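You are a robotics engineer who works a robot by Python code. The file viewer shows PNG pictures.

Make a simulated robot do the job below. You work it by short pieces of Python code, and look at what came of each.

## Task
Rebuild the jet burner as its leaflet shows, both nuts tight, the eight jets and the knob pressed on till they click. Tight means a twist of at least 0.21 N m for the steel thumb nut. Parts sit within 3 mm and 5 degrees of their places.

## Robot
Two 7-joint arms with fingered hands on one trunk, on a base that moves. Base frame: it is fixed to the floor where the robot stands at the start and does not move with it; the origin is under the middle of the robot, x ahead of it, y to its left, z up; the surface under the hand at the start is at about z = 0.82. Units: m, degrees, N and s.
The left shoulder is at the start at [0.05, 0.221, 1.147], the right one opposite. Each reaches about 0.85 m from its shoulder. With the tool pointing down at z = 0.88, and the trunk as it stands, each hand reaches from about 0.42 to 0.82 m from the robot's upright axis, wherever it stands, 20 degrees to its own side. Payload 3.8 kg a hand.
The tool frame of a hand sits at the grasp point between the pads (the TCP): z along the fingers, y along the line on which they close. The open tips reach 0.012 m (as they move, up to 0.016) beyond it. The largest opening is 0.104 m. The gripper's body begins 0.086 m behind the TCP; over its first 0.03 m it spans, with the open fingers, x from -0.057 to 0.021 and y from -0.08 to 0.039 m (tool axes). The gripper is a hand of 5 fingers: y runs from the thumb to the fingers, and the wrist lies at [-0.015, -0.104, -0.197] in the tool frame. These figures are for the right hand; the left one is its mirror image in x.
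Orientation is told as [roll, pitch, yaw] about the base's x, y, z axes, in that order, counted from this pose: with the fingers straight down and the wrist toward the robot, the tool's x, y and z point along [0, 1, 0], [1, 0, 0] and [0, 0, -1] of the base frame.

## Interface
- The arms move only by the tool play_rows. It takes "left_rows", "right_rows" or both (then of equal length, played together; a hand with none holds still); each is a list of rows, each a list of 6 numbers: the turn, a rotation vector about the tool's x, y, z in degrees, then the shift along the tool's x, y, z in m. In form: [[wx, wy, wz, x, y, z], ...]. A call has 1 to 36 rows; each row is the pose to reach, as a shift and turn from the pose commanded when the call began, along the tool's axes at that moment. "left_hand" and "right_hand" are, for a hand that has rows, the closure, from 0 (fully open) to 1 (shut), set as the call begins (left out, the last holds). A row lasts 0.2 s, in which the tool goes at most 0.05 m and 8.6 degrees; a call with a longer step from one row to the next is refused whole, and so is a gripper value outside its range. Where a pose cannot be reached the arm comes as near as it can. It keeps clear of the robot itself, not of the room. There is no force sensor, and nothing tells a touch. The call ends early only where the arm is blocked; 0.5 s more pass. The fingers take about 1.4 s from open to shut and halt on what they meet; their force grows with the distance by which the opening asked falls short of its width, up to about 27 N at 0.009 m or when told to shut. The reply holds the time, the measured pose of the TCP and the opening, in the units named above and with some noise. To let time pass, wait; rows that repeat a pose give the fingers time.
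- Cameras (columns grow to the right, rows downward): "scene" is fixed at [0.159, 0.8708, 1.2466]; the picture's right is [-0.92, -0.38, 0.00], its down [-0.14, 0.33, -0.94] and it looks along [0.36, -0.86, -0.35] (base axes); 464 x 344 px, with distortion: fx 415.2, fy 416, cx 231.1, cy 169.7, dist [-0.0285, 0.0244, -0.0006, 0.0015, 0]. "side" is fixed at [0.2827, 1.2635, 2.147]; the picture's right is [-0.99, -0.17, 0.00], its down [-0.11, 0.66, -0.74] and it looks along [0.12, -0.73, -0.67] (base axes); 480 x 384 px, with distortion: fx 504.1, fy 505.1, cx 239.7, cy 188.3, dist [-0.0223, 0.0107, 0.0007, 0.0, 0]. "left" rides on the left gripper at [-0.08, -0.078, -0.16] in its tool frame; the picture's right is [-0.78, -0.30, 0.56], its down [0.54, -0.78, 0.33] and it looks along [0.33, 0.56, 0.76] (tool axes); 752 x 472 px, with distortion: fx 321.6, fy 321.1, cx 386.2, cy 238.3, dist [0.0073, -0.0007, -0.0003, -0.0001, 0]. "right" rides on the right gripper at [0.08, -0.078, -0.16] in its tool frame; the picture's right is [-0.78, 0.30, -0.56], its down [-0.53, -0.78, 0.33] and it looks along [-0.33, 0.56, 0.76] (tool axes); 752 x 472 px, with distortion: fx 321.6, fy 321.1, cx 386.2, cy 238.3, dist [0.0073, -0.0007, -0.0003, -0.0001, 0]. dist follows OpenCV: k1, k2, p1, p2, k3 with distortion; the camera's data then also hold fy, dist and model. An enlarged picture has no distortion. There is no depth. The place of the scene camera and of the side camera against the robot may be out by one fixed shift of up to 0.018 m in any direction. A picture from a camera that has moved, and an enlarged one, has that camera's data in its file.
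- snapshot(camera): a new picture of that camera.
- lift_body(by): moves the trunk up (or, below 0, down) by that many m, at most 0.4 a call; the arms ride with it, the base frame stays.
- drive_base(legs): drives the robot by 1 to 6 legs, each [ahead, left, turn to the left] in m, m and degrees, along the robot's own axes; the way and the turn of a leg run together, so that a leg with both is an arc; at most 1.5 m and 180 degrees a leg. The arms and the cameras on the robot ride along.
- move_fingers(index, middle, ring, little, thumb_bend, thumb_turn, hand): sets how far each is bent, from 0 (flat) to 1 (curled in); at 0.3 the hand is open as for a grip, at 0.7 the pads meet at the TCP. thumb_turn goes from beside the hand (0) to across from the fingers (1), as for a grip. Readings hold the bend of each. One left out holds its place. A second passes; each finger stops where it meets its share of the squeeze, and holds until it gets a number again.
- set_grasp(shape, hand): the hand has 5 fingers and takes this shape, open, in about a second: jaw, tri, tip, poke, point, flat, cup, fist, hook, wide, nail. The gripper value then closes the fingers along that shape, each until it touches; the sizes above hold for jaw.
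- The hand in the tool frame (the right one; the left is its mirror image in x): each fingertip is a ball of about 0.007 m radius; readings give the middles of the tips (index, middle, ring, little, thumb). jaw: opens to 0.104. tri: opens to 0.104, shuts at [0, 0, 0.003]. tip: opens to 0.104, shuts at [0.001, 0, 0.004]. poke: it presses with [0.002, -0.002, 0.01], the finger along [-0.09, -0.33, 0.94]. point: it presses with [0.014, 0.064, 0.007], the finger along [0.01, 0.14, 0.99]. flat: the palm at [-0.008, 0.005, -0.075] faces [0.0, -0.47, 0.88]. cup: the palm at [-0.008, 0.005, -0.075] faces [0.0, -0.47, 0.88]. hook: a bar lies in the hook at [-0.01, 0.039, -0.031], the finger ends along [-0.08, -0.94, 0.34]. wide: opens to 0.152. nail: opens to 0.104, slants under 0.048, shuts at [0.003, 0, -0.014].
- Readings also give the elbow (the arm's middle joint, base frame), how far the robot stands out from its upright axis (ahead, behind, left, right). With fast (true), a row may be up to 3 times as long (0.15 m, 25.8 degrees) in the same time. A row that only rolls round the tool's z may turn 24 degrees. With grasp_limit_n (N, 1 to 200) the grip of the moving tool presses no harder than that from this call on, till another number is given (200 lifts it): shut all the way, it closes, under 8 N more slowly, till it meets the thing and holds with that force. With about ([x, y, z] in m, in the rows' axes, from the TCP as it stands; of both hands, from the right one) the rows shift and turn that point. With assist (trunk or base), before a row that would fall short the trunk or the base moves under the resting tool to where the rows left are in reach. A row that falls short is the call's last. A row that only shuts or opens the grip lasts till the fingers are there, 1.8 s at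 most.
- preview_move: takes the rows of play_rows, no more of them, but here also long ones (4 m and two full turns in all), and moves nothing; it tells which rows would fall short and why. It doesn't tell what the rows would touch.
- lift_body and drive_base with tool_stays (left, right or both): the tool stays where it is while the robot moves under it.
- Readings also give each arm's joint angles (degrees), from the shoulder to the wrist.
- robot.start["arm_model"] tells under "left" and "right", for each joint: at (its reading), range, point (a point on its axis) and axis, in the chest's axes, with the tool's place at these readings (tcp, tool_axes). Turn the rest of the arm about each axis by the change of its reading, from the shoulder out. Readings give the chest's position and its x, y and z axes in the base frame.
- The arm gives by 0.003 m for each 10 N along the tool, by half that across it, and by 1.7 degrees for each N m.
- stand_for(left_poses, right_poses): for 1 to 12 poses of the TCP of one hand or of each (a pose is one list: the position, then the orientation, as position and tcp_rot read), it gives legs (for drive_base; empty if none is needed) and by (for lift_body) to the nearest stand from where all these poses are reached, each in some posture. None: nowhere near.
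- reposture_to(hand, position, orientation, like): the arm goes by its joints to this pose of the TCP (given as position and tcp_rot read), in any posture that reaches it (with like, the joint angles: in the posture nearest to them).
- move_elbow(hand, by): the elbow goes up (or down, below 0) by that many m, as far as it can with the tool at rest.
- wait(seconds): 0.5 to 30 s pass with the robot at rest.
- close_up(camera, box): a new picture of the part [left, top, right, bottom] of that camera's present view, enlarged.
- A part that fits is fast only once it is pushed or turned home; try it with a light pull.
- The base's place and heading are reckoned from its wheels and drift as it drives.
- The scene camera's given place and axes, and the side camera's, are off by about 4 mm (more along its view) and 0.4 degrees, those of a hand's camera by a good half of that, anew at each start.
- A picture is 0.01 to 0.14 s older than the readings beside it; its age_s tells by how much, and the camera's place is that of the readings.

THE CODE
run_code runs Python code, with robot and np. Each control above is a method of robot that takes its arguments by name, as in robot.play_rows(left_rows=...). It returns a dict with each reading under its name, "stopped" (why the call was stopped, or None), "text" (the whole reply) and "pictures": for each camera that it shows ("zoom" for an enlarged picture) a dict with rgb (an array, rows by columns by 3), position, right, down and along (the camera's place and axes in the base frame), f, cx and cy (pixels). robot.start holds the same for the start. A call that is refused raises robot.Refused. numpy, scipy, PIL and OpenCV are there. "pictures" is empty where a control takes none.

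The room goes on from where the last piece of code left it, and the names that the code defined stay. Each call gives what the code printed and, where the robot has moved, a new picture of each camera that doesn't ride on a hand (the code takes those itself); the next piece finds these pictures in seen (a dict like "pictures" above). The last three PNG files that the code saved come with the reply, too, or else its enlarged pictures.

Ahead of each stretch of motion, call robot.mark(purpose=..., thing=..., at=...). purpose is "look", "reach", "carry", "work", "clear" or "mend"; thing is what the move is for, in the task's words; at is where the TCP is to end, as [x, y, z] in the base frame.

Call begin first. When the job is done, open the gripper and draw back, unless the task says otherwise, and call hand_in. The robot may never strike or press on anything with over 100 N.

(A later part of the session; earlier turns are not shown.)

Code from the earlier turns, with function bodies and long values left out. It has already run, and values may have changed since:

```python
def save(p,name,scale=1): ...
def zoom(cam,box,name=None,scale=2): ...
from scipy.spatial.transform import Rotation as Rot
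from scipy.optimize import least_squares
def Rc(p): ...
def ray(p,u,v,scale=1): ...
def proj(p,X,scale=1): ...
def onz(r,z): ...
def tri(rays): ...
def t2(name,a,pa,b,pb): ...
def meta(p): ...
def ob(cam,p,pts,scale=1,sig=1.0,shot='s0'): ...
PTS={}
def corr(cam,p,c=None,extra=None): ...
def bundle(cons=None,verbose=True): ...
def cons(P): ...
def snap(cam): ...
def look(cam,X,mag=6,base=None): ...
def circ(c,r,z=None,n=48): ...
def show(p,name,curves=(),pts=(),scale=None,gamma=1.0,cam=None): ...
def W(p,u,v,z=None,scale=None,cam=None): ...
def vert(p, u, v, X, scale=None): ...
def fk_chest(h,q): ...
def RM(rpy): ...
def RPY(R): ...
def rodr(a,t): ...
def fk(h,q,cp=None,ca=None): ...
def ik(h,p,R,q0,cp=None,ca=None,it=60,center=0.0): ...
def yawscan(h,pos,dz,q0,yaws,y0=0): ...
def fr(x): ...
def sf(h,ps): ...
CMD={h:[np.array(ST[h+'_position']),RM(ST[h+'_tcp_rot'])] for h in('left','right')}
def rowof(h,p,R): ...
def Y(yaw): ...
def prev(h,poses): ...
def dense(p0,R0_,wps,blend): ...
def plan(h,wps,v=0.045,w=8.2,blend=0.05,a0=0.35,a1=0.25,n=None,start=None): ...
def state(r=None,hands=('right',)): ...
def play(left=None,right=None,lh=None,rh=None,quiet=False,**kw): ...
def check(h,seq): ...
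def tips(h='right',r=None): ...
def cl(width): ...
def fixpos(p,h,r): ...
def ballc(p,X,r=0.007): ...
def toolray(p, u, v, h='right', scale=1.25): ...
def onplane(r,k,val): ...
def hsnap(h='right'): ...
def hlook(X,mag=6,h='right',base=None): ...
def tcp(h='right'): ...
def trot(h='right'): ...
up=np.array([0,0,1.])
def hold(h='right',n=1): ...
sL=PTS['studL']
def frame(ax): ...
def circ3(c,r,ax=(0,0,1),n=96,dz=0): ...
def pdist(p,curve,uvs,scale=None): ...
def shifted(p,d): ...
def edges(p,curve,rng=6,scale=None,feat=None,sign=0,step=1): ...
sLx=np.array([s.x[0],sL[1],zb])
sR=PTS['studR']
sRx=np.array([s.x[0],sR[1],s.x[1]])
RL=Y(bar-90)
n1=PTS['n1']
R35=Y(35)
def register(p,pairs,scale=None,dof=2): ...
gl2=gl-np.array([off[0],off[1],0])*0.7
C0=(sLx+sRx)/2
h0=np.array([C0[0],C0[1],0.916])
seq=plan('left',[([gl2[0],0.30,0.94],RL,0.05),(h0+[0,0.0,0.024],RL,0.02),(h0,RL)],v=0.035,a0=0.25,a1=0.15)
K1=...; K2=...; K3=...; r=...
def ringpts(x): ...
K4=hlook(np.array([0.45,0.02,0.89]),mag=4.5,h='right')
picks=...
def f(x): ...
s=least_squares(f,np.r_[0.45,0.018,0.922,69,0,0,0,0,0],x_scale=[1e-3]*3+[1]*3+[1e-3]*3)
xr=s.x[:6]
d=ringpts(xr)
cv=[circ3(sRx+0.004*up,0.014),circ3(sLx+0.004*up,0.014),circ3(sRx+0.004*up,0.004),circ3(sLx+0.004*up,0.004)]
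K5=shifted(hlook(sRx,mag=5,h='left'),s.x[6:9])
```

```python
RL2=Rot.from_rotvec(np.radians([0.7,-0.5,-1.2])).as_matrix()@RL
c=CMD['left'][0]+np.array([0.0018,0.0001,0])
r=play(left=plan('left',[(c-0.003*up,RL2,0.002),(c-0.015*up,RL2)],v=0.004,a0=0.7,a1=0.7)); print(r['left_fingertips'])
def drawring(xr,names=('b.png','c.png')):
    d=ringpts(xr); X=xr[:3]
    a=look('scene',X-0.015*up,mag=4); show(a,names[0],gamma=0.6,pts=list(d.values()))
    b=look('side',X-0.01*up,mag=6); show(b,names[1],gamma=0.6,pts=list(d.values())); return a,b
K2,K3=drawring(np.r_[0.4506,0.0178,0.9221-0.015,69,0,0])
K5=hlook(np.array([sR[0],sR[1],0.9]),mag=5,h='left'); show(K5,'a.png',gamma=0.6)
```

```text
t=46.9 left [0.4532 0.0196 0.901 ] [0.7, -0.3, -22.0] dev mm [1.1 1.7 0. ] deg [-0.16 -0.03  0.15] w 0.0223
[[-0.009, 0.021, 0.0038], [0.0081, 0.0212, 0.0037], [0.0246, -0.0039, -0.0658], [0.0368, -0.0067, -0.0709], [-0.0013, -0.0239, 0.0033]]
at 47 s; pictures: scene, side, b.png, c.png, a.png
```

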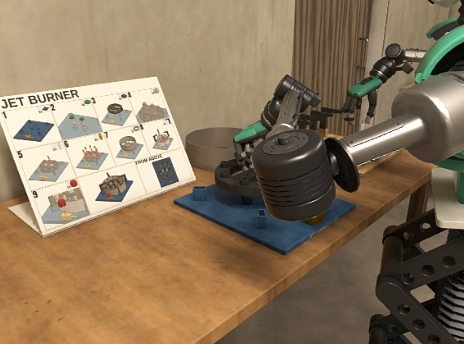

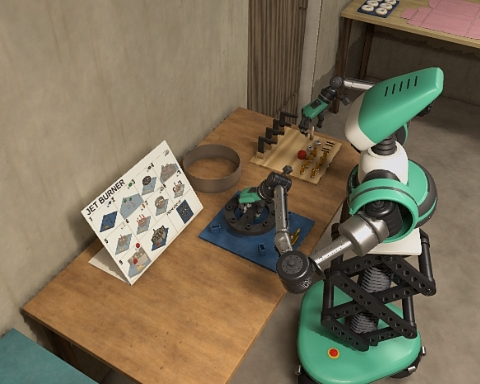

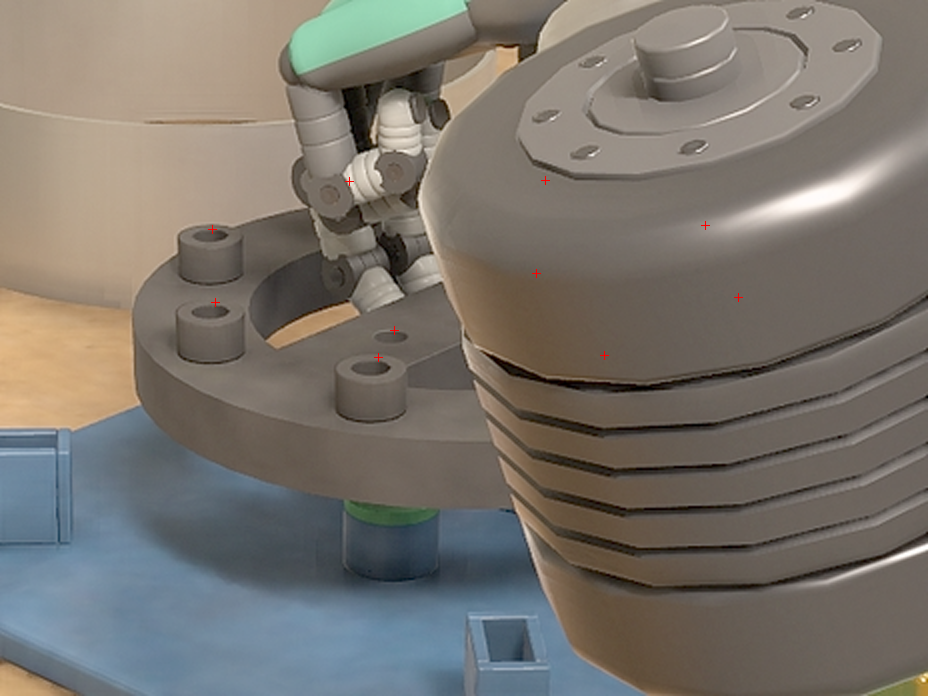

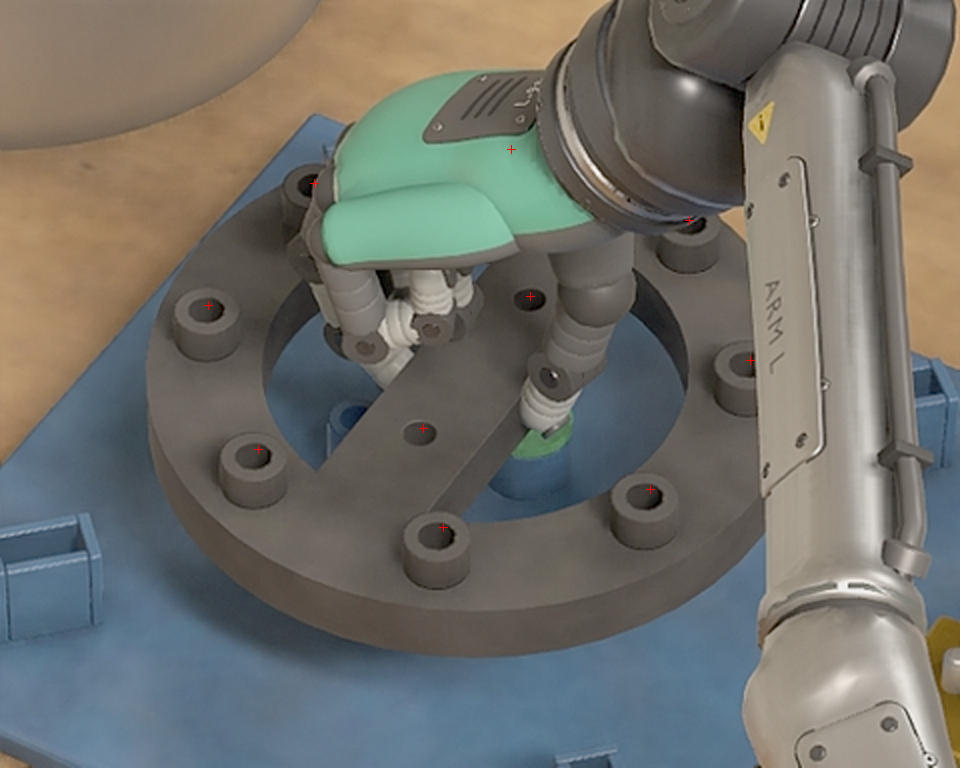

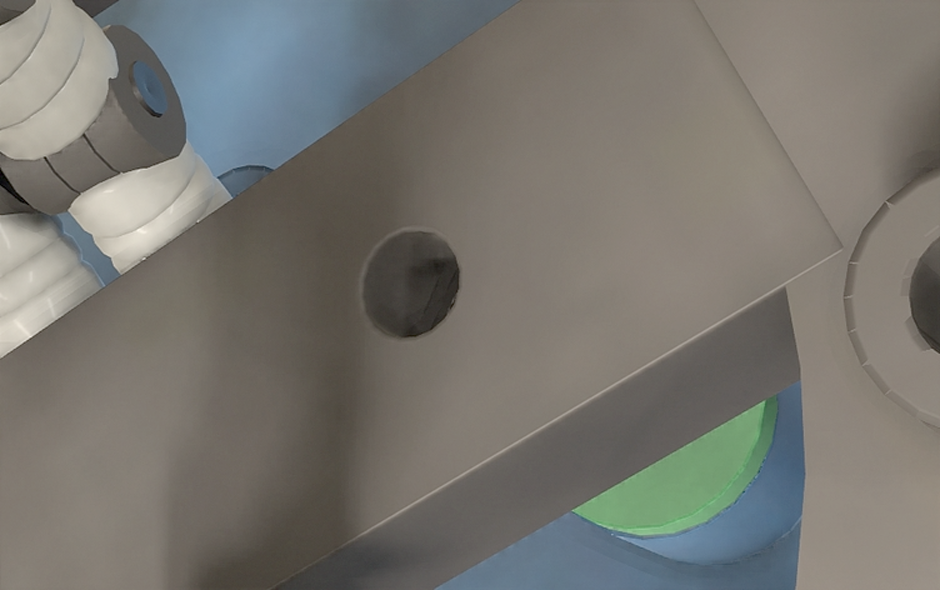

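```python
c=CMD['left'][0]+np.array([-0.0007,-0.0008,0]); c2=c.copy(); c2[2]=0.8705
RL3=Rot.from_rotvec(np.radians([0.2,0,-0.4])).as_matrix()@RL2
r=play(left=plan('left',[(c-0.005*up,RL3,0.002),(c2,RL3)],v=0.007,a0=0.7,a1=0.4)); print(r['left_fingertips'])
K2,K3=drawring(np.r_[0.4506,0.0178,0.876,69,0,0])
```

```text
t=48.7 left [0.451  0.0184 0.8713] [0.8, -0.2, -22.3] dev mm [-0.4  1.3  0.8] deg [-0.23  0.02  0.25] w 0.0227
[[-0.009, 0.021, 0.0038], [0.0081, 0.0212, 0.0037], [0.0246, -0.0039, -0.0658], [0.0368, -0.0067, -0.0709], [-0.0013, -0.0239, 0.0033]]
at 49 s; pictures: scene, side, b.png, c.png
```

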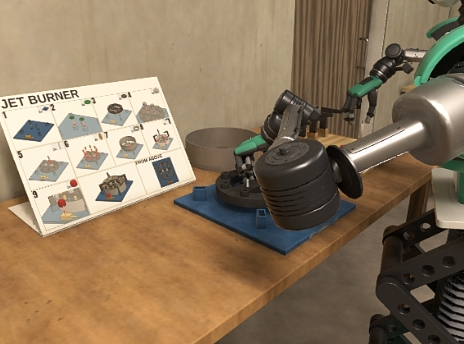

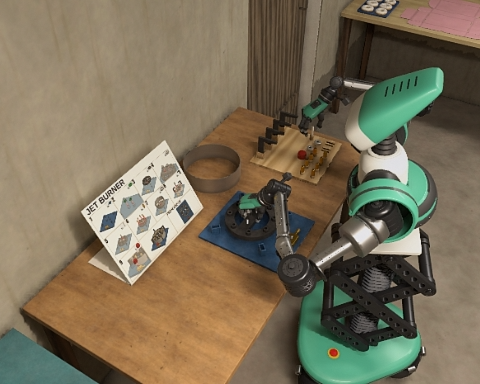

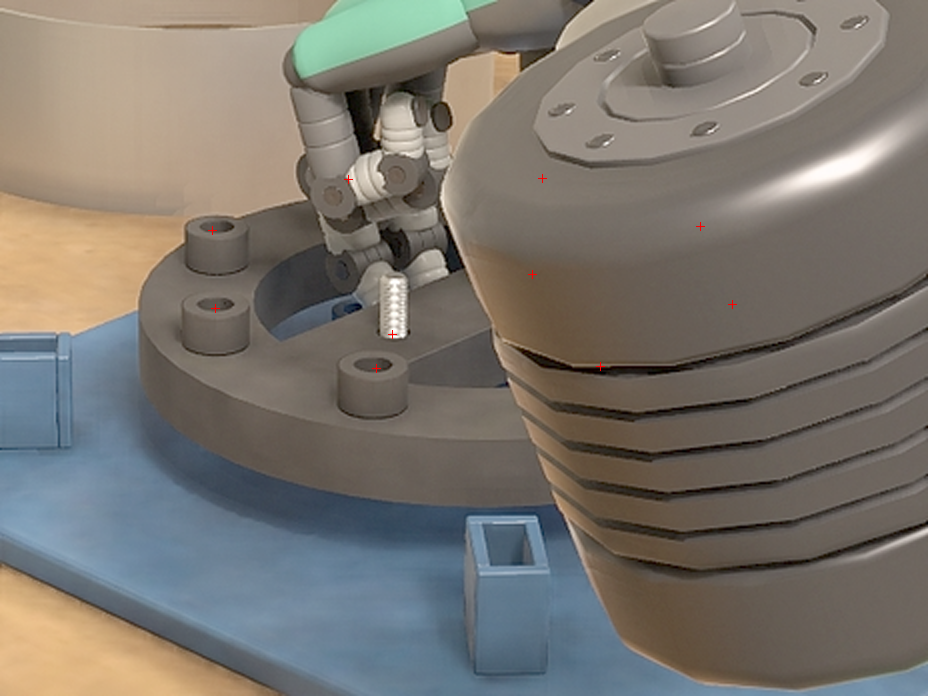

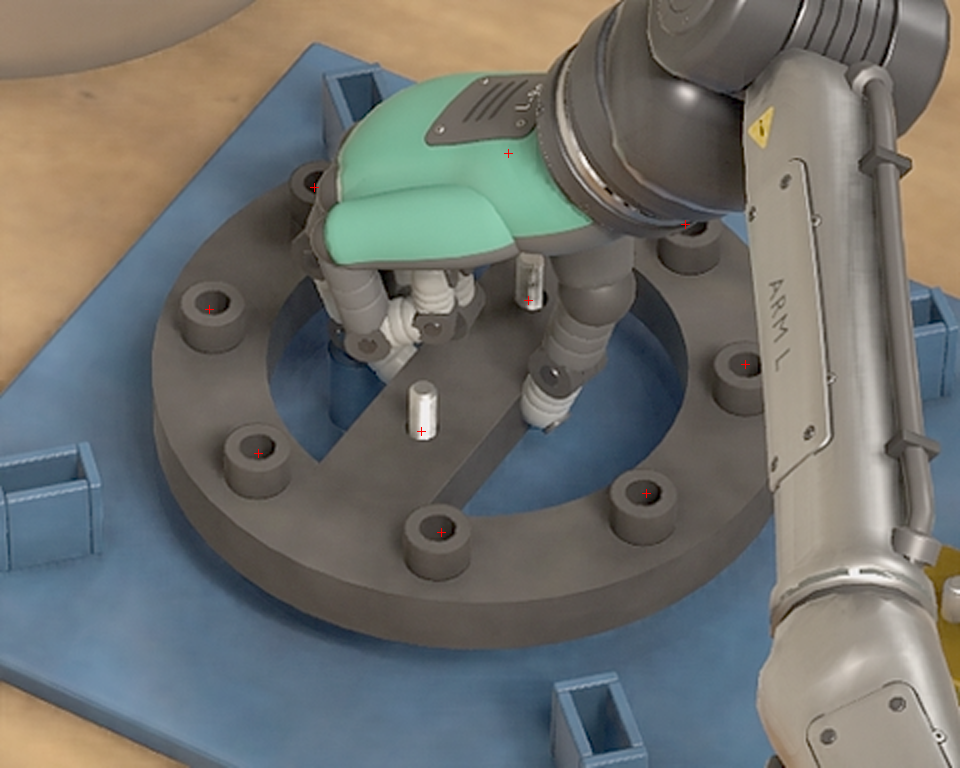

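```python
N1=hlook(PTS['n1']+[-0.01,0,0.01],mag=3); show(N1,'a.png',gamma=0.8,curves=[circ(PTS['n1'],0.0147),circ(PTS['n2'],0.0147)],pts=[PTS['j7'],PTS['j3'],PTS['j6'],PTS['knob'],PTS['igtip']])
state(hands=('right',))
```

```text
t=48.7 right [ 0.2741 -0.4628  0.9292] [-0.1, 0.1, 35.4] dev mm [ 2.2  0.9 -0.8] deg [-0.14  0.02  0.4 ] w 0.0384
at 49 s; pictures: a.png
```

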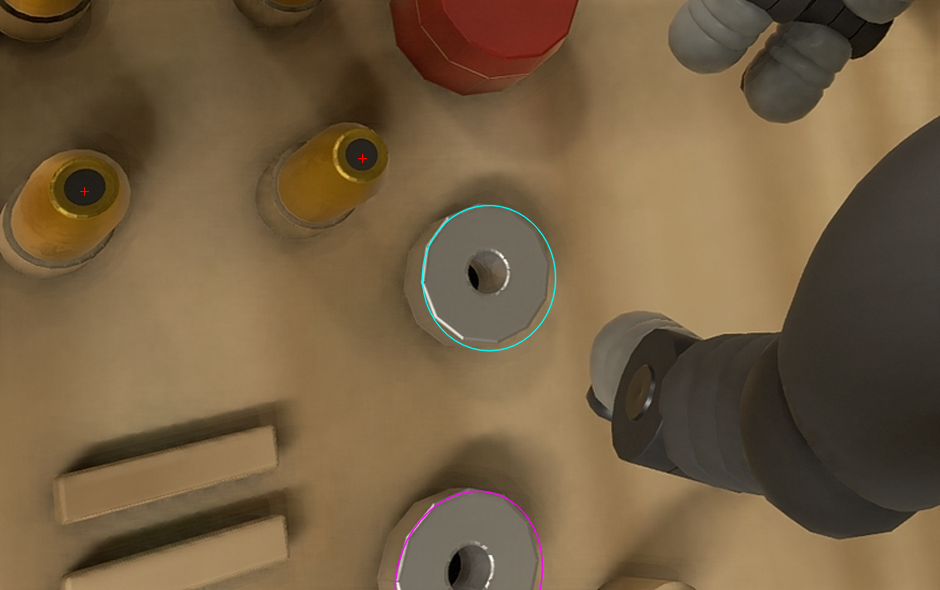

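```python
robot.mark(purpose='clear',thing='burner ring',at=[0.53,0.33,0.96])
c=CMD['left'][0].copy()
r=play(left=hold('left',3)+plan('left',[(c+0.05*up,RL3)],v=0.02,a0=0.3,a1=1),lh=cl(0.040))
g=np.array([n1[0],n1[1],0.846])-0.001*R35[:,1]
robot.mark(purpose='reach',thing='first thumb nut',at=list(map(float,g)))
sl=plan('left',[(c+[0,0.02,0.10],Y(-26),0.04),([0.53,0.33,0.96],Y(-65))],a0=0.5)
sr=plan('right',[(g+0.04*up,R35,0.02),(g,R35)],v=0.02,n=len(sl))
if check('left',sl) and check('right',sr):
    r=play(left=sl,right=sr,rh=cl(0.038)); print(r['right_fingertips'])
    G1=hlook(g,mag=4); show(G1,'a.png',curves=[circ(PTS['n1'],0.0145)]+[ballc(G1,x) for x in tips()[[0,1,4]]],gamma=0.8)
    K2,K3=drawring(np.r_[0.4506,0.0178,0.876,69,0,0])
```

```text
t=52.1 left [0.4518 0.017  0.9208] [0.7, -0.3, -22.4] dev mm [ 0.4 -0.1  0.3] deg [-0.36 -0.03  0.15] w 0.0413
t=54.6 left [0.5295 0.3309 0.9593] [0.0, -0.4, -65.1] dev mm [-0.5  0.9 -0.7] deg [-0.36 -0.17 -0.1 ] w 0.0413
t=54.6 right [ 0.2698 -0.4631  0.8465] [-0.1, 0.0, 35.4] dev mm [-1.3  1.2  0.5] deg [-0.08 -0.06  0.4 ] w 0.0369
[[0.0079, 0.0267, 0.0036], [-0.0086, 0.0266, 0.0054], [-0.0243, -0.0071, -0.0552], [-0.0363, -0.0083, -0.0617], [0.0, -0.026, 0.0027]]
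at 55 s; pictures: scene, side, a.png, b.png, c.png
```

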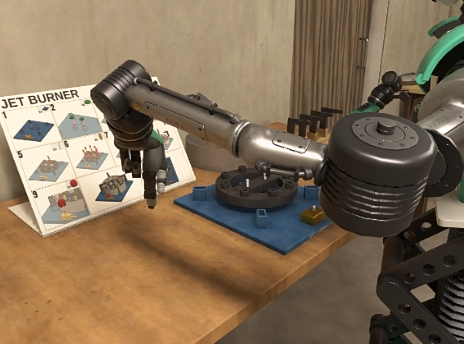

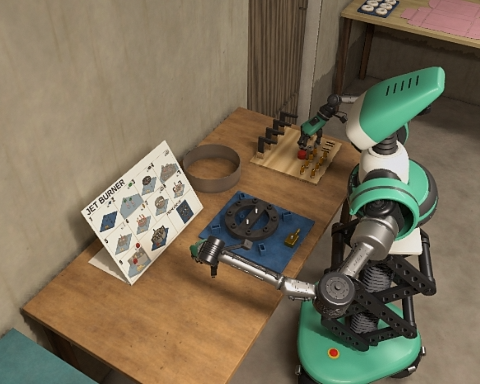

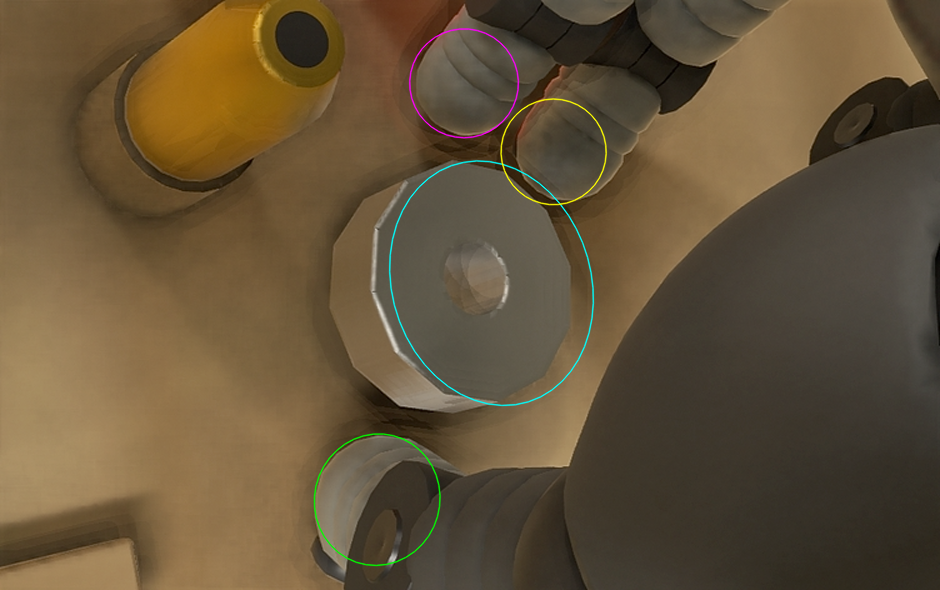

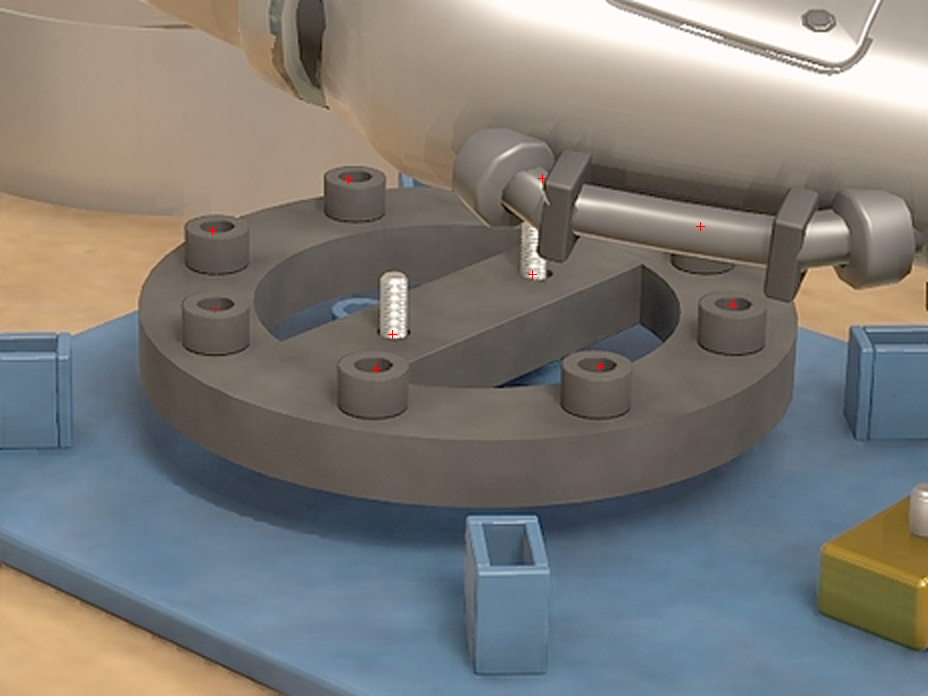

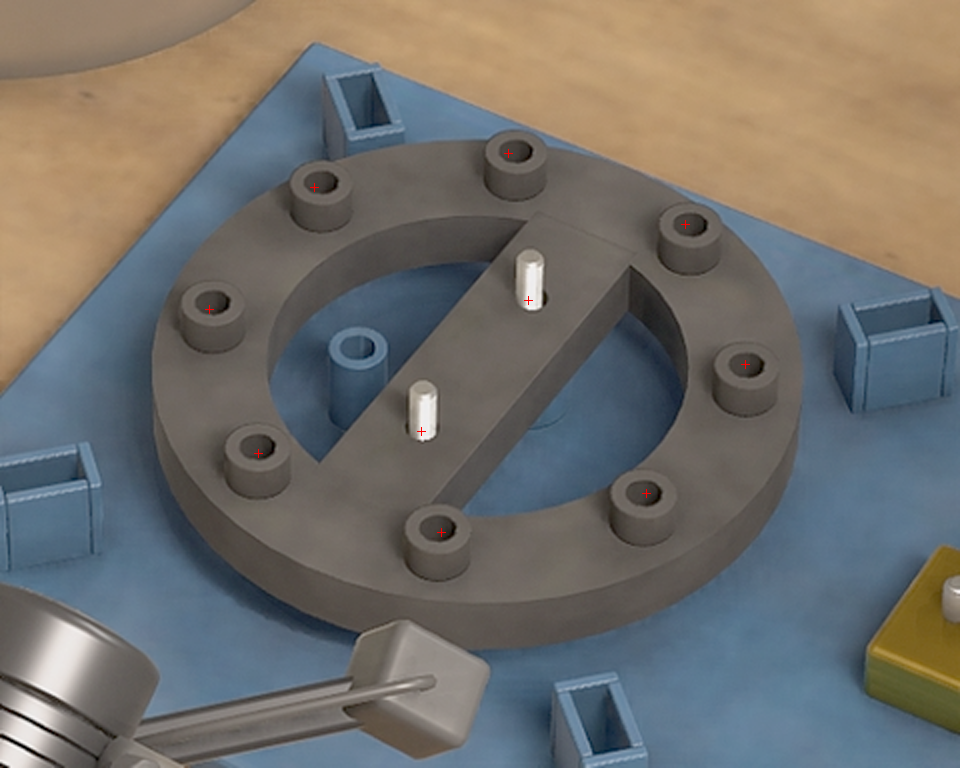

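```python
r=play(right=hold(),rh=1.0,grasp_limit_n=14); print(r['right_fingertips'])
G1=hlook(g,mag=4); show(G1,'c.png',gamma=0.8)
R155=Y(155)
if 0.019<r['right_width']<0.03 and abs(tcp()[2]-g[2])<0.002:
    robot.mark(purpose='carry',thing='first thumb nut',at=[0.462,0.0475,0.906])
    h0=np.array([sL[0],sL[1],0.914])
    seq=plan('right',[(g+0.08*up,Y(45),0.03),([0.37,-0.25,0.96],Y(100),0.15),(h0+0.03*up,R155,0.03),(h0,R155)],a0=0.2,a1=0.15)
    sl=plan('left',[([0.52,0.42,1.02],Y(-60))],v=0.02)
    print(len(seq))
    if check('right',seq) and check('left',sl):
        r=play(right=seq,left=sl); print(r['right_fingertips'])
        G5=hlook(tcp()-0.012*up,mag=4.5); show(G5,'a.png',gamma=0.8,pts=[sL])
        G6=look('scene',tcp()-0.015*up); show(G6,'b.png',gamma=0.7,pts=[sL,sR])
```

```text
t=56.1 right [ 0.2698 -0.4632  0.8464] [-0.1, 0.0, 35.4] dev mm [-1.3  1.1  0.4] deg [-0.08 -0.06  0.4 ] w 0.0198
[[0.0088, 0.0157, 0.0036], [-0.0094, 0.0158, 0.0038], [-0.0251, -0.0072, -0.061], [-0.0358, -0.0076, -0.0667], [0.0, -0.0186, 0.0033]]
21
t=60.8 left [0.5198 0.4225 1.0185] [-0.1, 0.1, -60.2] dev mm [-0.2  2.5 -1.5] deg [ 0.04  0.14 -0.2 ] w 0.0413
t=60.8 right [0.4626 0.0481 0.9139] [0.1, 0.0, 155.1] dev mm [ 0.6  0.6 -0.1] deg [-0.09  0.04  0.1 ] w 0.0191
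[[0.0088, 0.0157, 0.0036], [-0.0094, 0.0158, 0.0038], [-0.0251, -0.0046, -0.0649], [-0.0367, -0.0051, -0.0705], [-0.0006, -0.0187, 0.0026]]
at 61 s; pictures: scene, side, c.png, a.png, b.png
```

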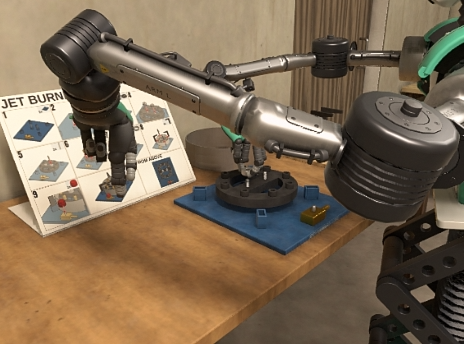

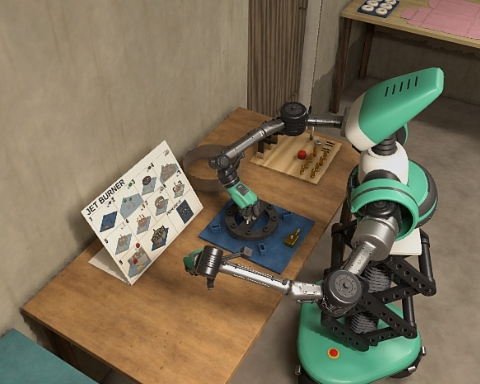

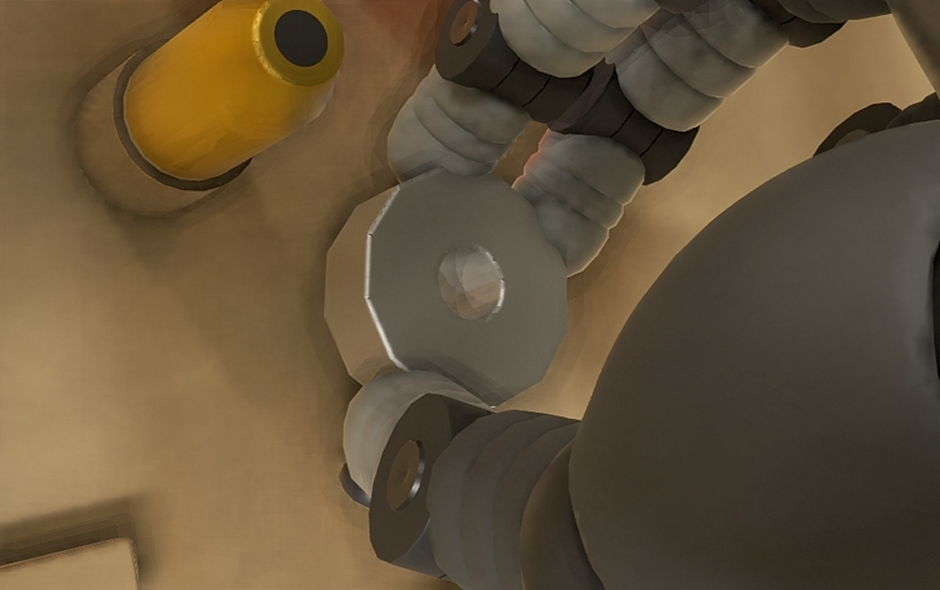

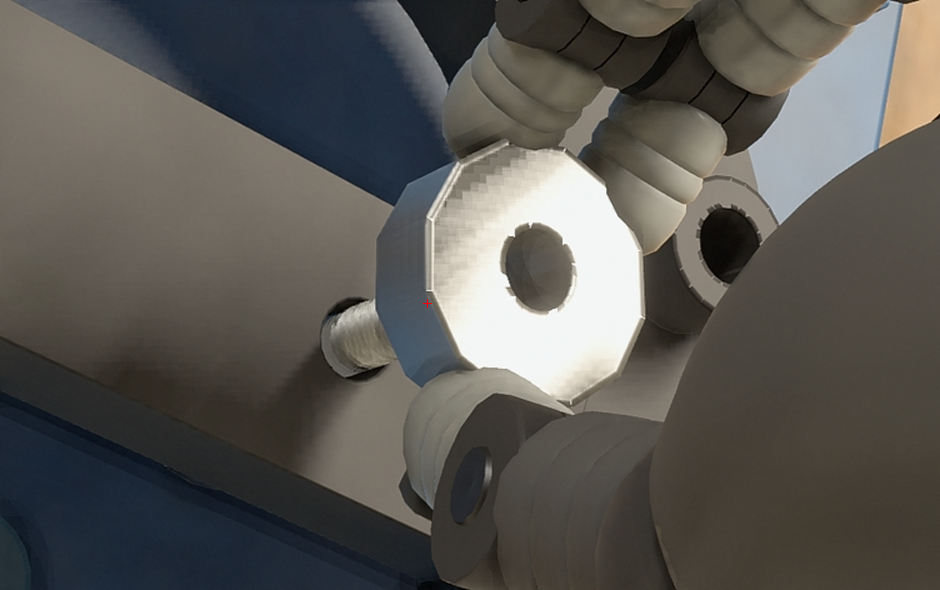

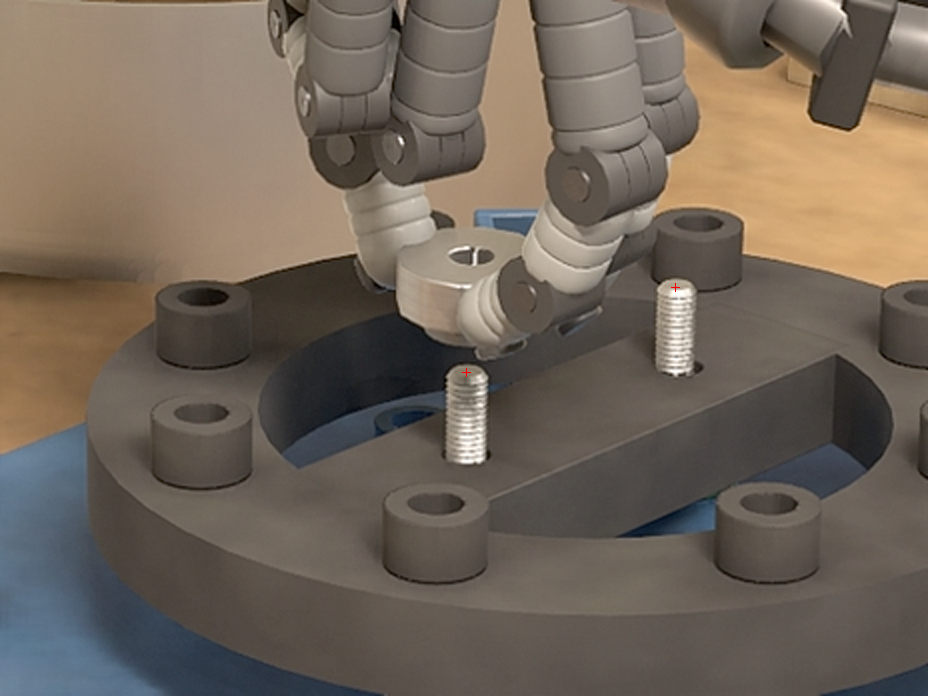

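```python
picks=[(K2,2,dict(rs1=(355,176),rs2=(216,226),rs3=(216,304),rs4=(373,364),rs5=(597,364),rs6=(732,302))),(K3,2,dict(rs0=(516,151),rs1=(321,182),rs2=(212,302),rs3=(257,447),rs4=(437,528),rs5=(643,493),rs6=(746,364),rs7=(691,224))),
       (G6,2,dict(rs0=(699,223),rs2=(204,297),rs3=(202,413),rs4=(437,503),rs5=(768,503)))]
def f(x):
    d=ringpts(x[:6]); res=[]
    for p,sc,pk in picks:
        for n,uv in pk.items(): res+=list(proj(corr(p['cam'],p),d[n],sc)[0]-uv)
    return np.array(res)
s=least_squares(f,np.r_[0.45,0.018,0.876,69,0,0],x_scale=[1e-3]*3+[1]*3); print(s.x,np.round(s.fun,1)); XR=s.x; RP=ringpts(XR)
print('stud tops',tri([W(G6,467,371),W(K3,423,387)]),tri([W(G6,676,286),W(K3,530,256)]),sL,sR)
G5s,d=register(G5,[(RP['rs3'],(731,245)),(RP['rh2'],(356,338))])
hp=np.array([(502,262),(532,223),(577,274),(547,313),(512,295),(565,238),(509,235),(570,300)],float)
op=np.array([(505,141),(462,163),(429,217),(430,290),(571,404),(617,372),(645,317),(642,250),(607,187),(562,147)],float)
def fitnut(G5s,hp,op,G6,sc_pts,x0):
    def f(x):
        ax=[x[3],x[4],1]; c=x[:3]
        return np.r_[pdist(G5s,circ3(c,x[5],ax),hp),pdist(G5s,circ3(c,x[6],ax),op),2*(proj(corr('scene',G6),c,2)[0]-sc_pts)]
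    s=least_squares(f,np.r_[x0,0,0,0.0045,0.0145],x_scale=[1e-3]*3+[.1,.1,1e-3,1e-3]); print('nut',s.x,np.round(s.fun,1)); return s.x
nx=fitnut(G5s,hp,op,G6,(472,256),[sL[0],sL[1],0.918])
ax=np.array([*nx[3:5],1]); bot=nx[:3]-0.016*ax
print('top-stud',(nx[:2]-sL[:2])*1000,'bottom-stud',(bot-sL)*1000,'tilt',np.degrees(nx[3:5]))
cv=[circ3(nx[:3],nx[5],ax),circ3(nx[:3],nx[6],ax),circ3(nx[:3],nx[6],ax,dz=-0.011),circ3(nx[:3],0.009,ax,dz=-0.016),circ3(sL,0.004,dz=-0.018),circ3(sL,0.004,dz=-0.001)]
show(G5s,'a.png',curves=cv,gamma=0.8); show(G6,'b.png',curves=cv,gamma=0.7)
```

```text
[ 0.4501  0.0169  0.8764 67.7713 -0.0322  0.0628] [ 0.3  0.5  0.9  0.4 -0.4  0.1 -0.   0.6 -0.1  0.2  1.1  1.2  0.  -0.5  0.1 -0.3  0.3 -0.1  0.1 -0.7  0.5 -0.1  0.7 -0.3  0.6  0.4 -0.4 -0.1 -0.5 -0.5 -0.7
  0.3 -0.7 -0.1 -1.4 -0.1  0.9 -0.7]
stud tops (array([0.4619, 0.0473, 0.8941]), [6.143568123005393e-05, 6.143568123015059e-05]) (array([ 0.4391, -0.0125,  0.8938]), [0.00012877253039531394, 0.00012877253039527323]) [0.462  0.0475 0.8939] [ 0.4392 -0.0119  0.8937]
  register shift mm [ 28.9  -12.75] res px 226.2
nut [ 0.4706  0.0218  0.9076 -1.2156  1.3171  0.0472  0.0918] [  3.5  -3.1  -9.1   4.1 -10.4 -20.7  22.5  11.7  27.7  50.2  -9.4 -54.8 -19.2  36.6  23.9 -14.1 -24.7 -13.6  -0.1   0. ]
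top-stud [  8.5515 -25.7533] bottom-stud [ 28.0015 -46.8265  -2.3003] tilt [-69.65    75.4627]
at 61 s; pictures: a.png, b.png
```

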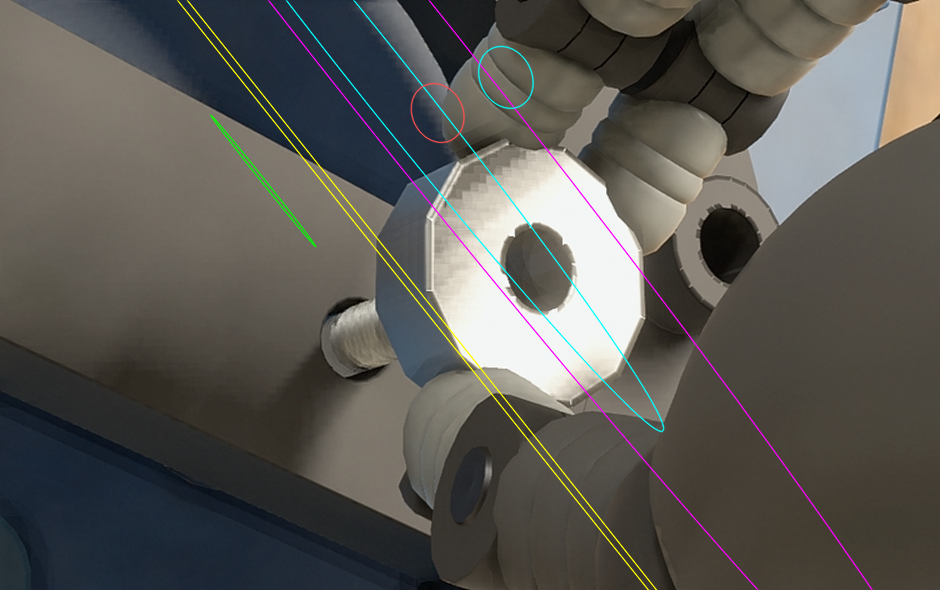

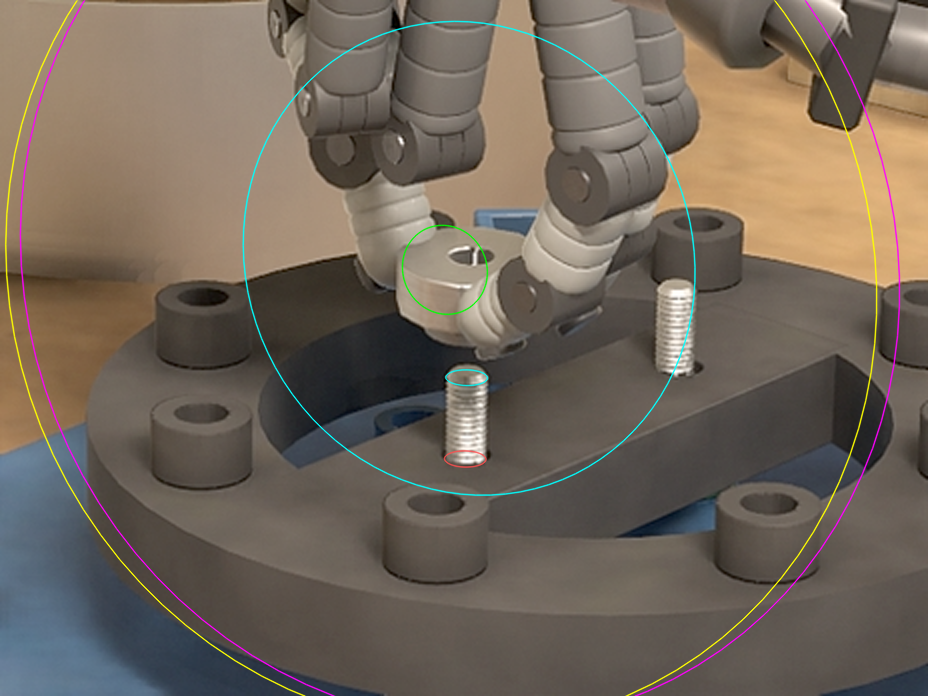

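```python
sL=np.array([0.4619,0.0473,0.894]); sR=np.array([0.4391,-0.0123,0.894])
def nearest(p,uv,D,scale=None):
    if scale is None: scale=2 if p['cam'] in('scene','side') else 1.25
    n=min(D,key=lambda n:np.linalg.norm(proj(corr(p['cam'],p),D[n],scale)[0]-uv)); return (D[n],uv)
G5s,d=register(G5,[nearest(G5,(731,245),RP),nearest(G5,(356,338),RP)])
nx=fitnut(G5s,hp,op,G6,(472,256),[sL[0],sL[1],0.918])
ax=np.array([*nx[3:5],1]); bot=nx[:3]-0.016*ax
print('top-stud',(nx[:2]-sL[:2])*1000,'bottom-stud',(bot-sL)*1000,'tilt',np.degrees(nx[3:5]))
cv=[circ3(nx[:3],nx[5],ax),circ3(nx[:3],nx[6],ax),circ3(nx[:3],nx[6],ax,dz=-0.011),circ3(nx[:3],0.009,ax,dz=-0.016),circ3(sL,0.004,dz=-0.018),circ3(sL,0.004,dz=-0.001)]
show(G5s,'a.png',curves=cv,gamma=0.8); show(G6,'b.png',curves=cv,gamma=0.7)
```

```text
register shift mm [-1.04 -1.05] res px 0.7
nut [ 0.4617  0.0465  0.9175 -0.0227  0.0227  0.0048  0.0139] [-0.4  0.1 -0.5 -0.9  0.2  0.9  0.9 -0.3 -0.7 -1.3  0.6 -0.3  2.1 -1.5  1.1  0.9 -2.3  1.4 -0.4 -0. ]
top-stud [-0.2309 -0.776 ] bottom-stud [ 0.1326 -1.1397  7.5019] tilt [-1.3017  1.3026]
at 61 s; pictures: a.png, b.png
```

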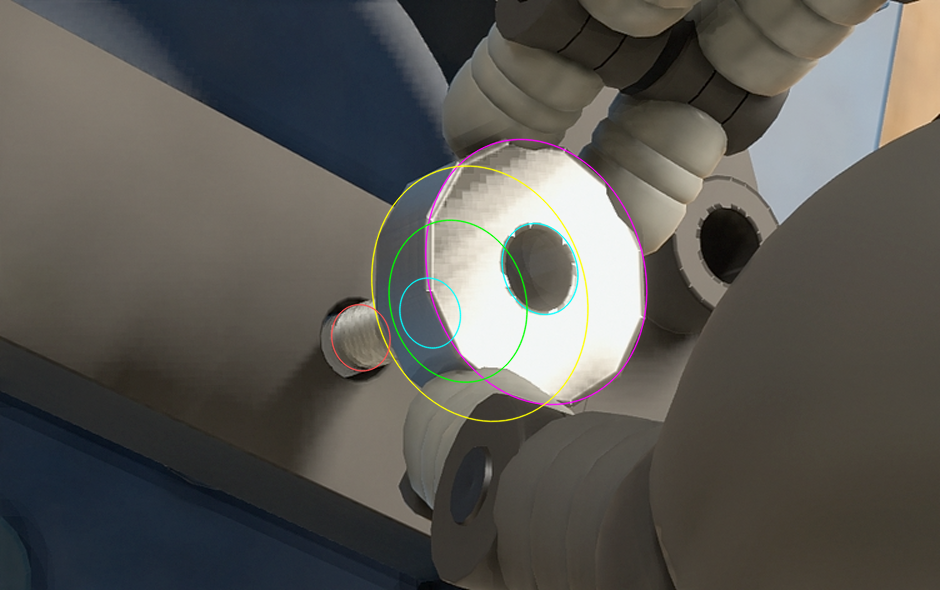

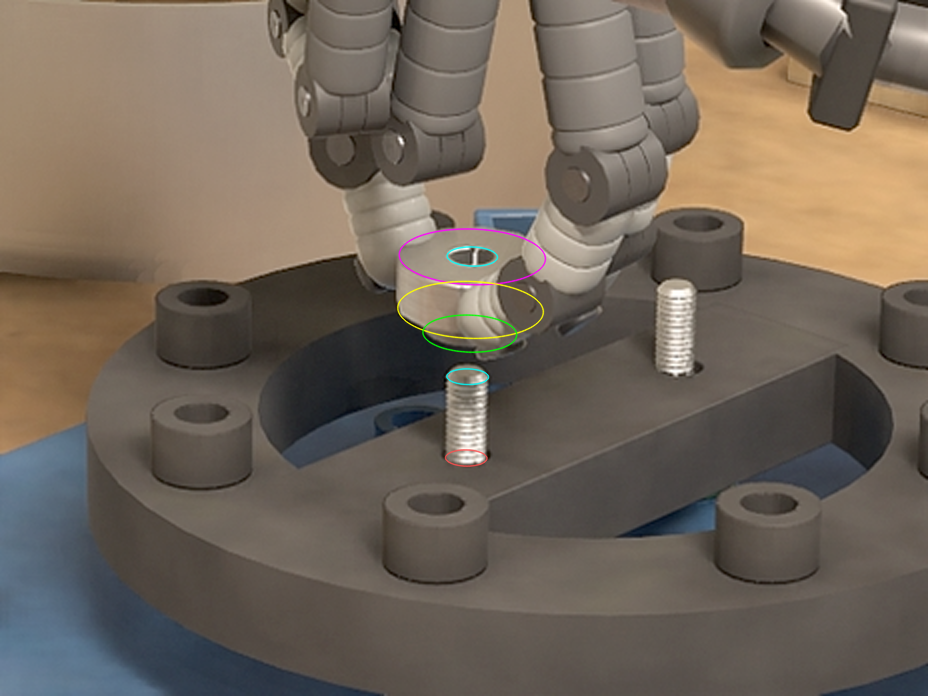

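```python
c=CMD['right'][0]+np.array([0.0,0.0009,0])
r=play(right=plan('right',[(c-0.003*up,R155,0.002),(c-0.012*up,R155)],v=0.003,a0=0.8,a1=0.7)); print(r['right_fingertips'])
G5=hlook(tcp()-0.012*up,mag=4.5); show(G5,'a.png',gamma=0.8,pts=[sL])
G6=look('scene',sL+0.004*up); show(G6,'b.png',gamma=0.7,pts=[[sL[0],sL[1],0.9055]])
```

```text
t=62.1 right [0.4629 0.0499 0.9031] [0.1, 0.0, 155.1] dev mm [0.9 1.5 1.1] deg [-0.09  0.04  0.1 ] w 0.0193
[[0.0088, 0.0157, 0.0036], [-0.0094, 0.0158, 0.0038], [-0.0251, -0.0046, -0.0649], [-0.0367, -0.0051, -0.0705], [-0.0004, -0.0184, 0.002]]
at 62 s; pictures: scene, side, a.png, b.png
```

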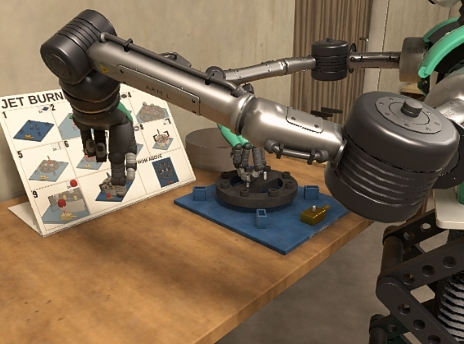

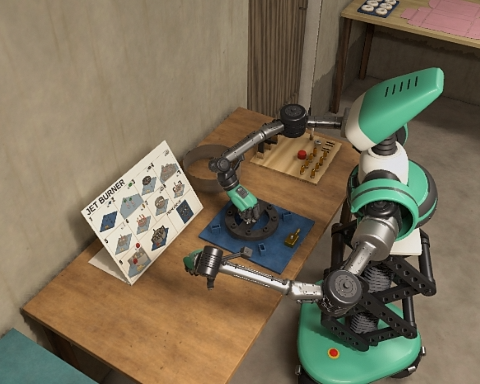

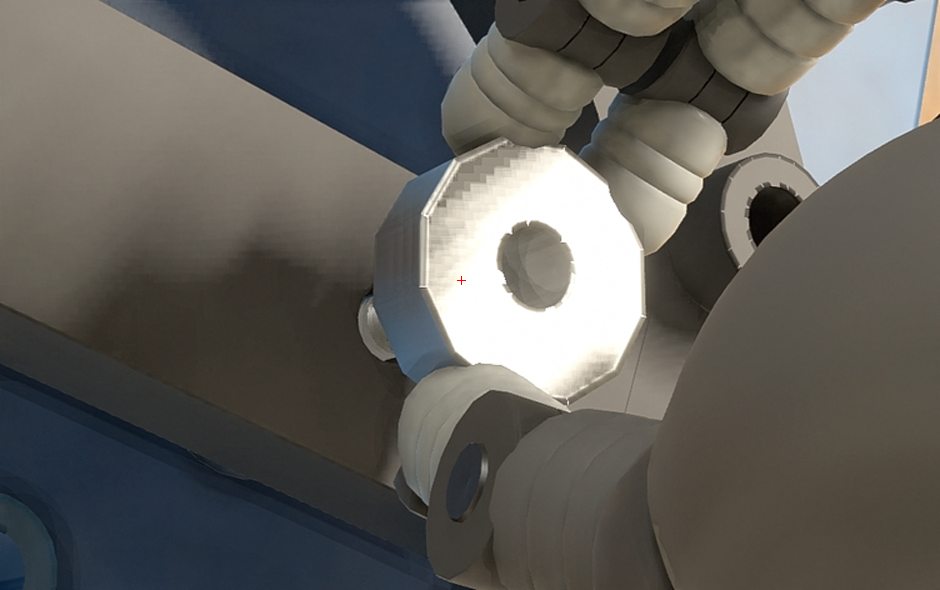

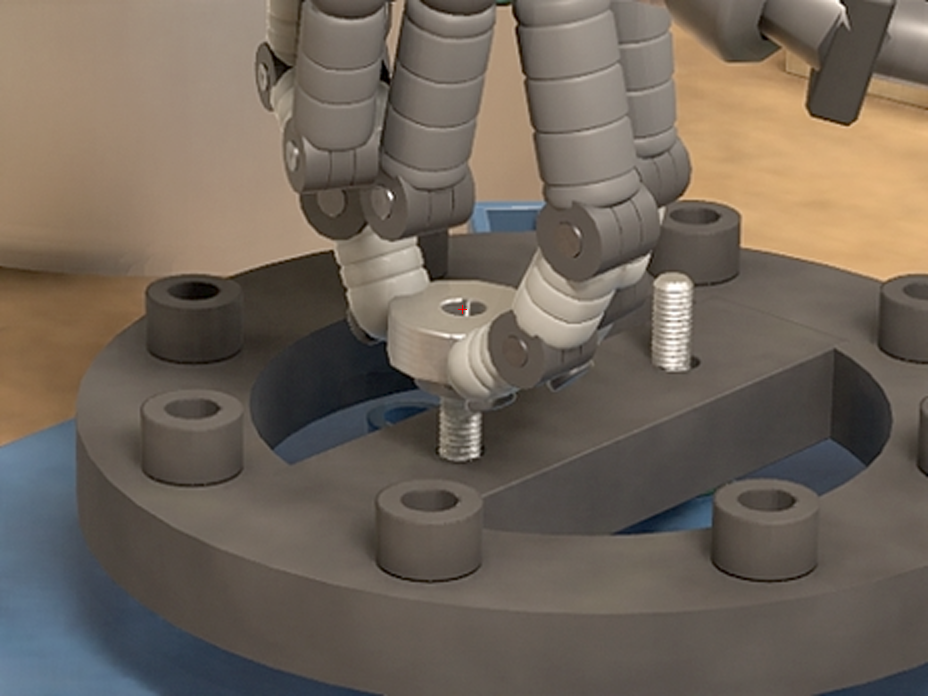

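```python
c=CMD['right'][0]+np.array([0.0,-0.0003,0])
r=play(right=plan('right',[(c-0.005*up,R155)],v=0.002,a0=1,a1=1)); print(r['right_fingertips'])
G5=hlook(tcp()-0.012*up,mag=4.5); show(G5,'a.png',gamma=0.8,pts=[sL])
G6=look('scene',sL+0.004*up); show(G6,'b.png',gamma=0.7,pts=[[sL[0],sL[1],0.9008]])
```

```text
t=63.1 right [0.4625 0.0493 0.8972] [0.0, 0.0, 155.1] dev mm [0.5 1.2 0.2] deg [0.  0.  0.1] w 0.0194
[[0.0088, 0.0157, 0.0036], [-0.0094, 0.0158, 0.0038], [-0.0251, -0.0046, -0.0649], [-0.0367, -0.0051, -0.0705], [-0.0004, -0.0184, 0.002]]
at 63 s; pictures: scene, side, a.png, b.png
```

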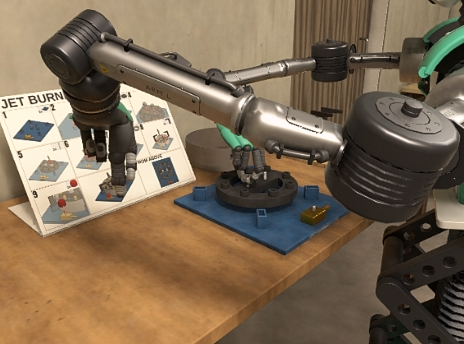

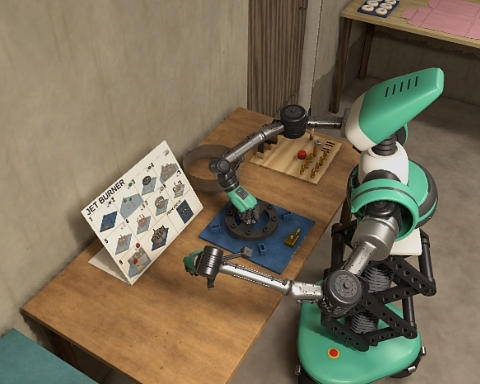

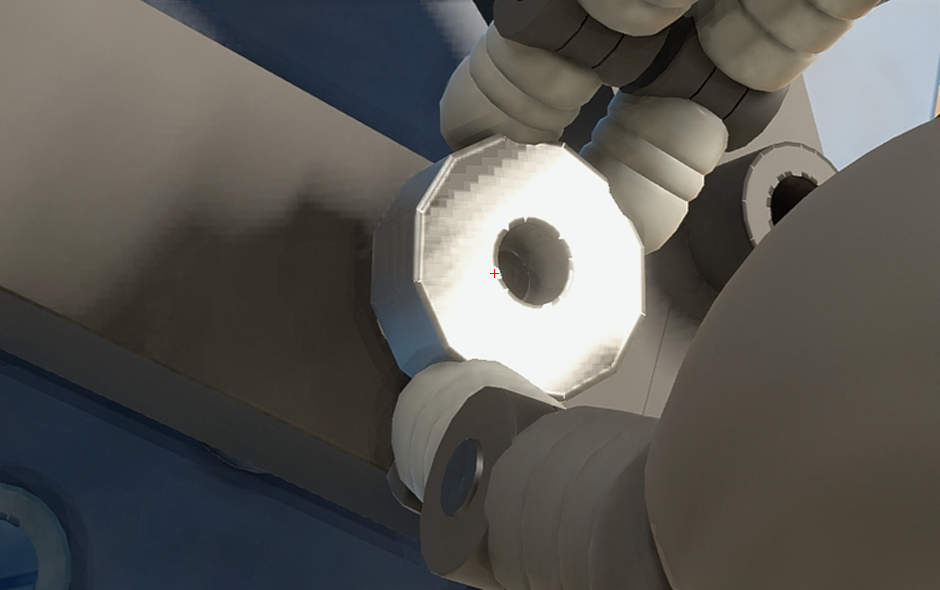

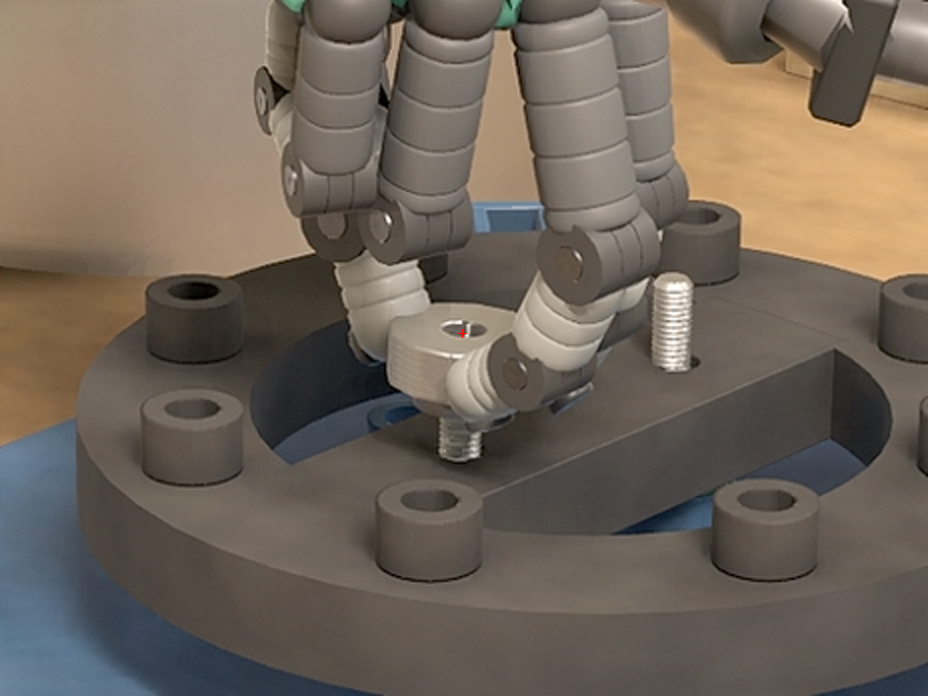

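```python
c=CMD['right'][0].copy()
r=play(right=plan('right',[(c-0.007*up,R155)],v=0.0025,a0=1,a1=1)); print(r['right_fingertips'])
G5=hlook(tcp()-0.012*up,mag=4.5); show(G5,'a.png',gamma=0.8,pts=[sL])
G6=look('scene',sL+0.004*up); show(G6,'b.png',gamma=0.7,pts=[[sL[0],sL[1],0.8945]])
```

```text
t=63.8 right [0.4613 0.0507 0.8933] [0.0, 0.0, 155.0] dev mm [-0.7  2.6  3.3] deg [ 0.  0. -0.] w 0.0191
[[0.0088, 0.0157, 0.0036], [-0.0083, 0.0154, 0.0041], [-0.0251, -0.0046, -0.0649], [-0.0367, -0.0051, -0.0705], [-0.0004, -0.0184, 0.002]]
at 64 s; pictures: scene, side, a.png, b.png
```

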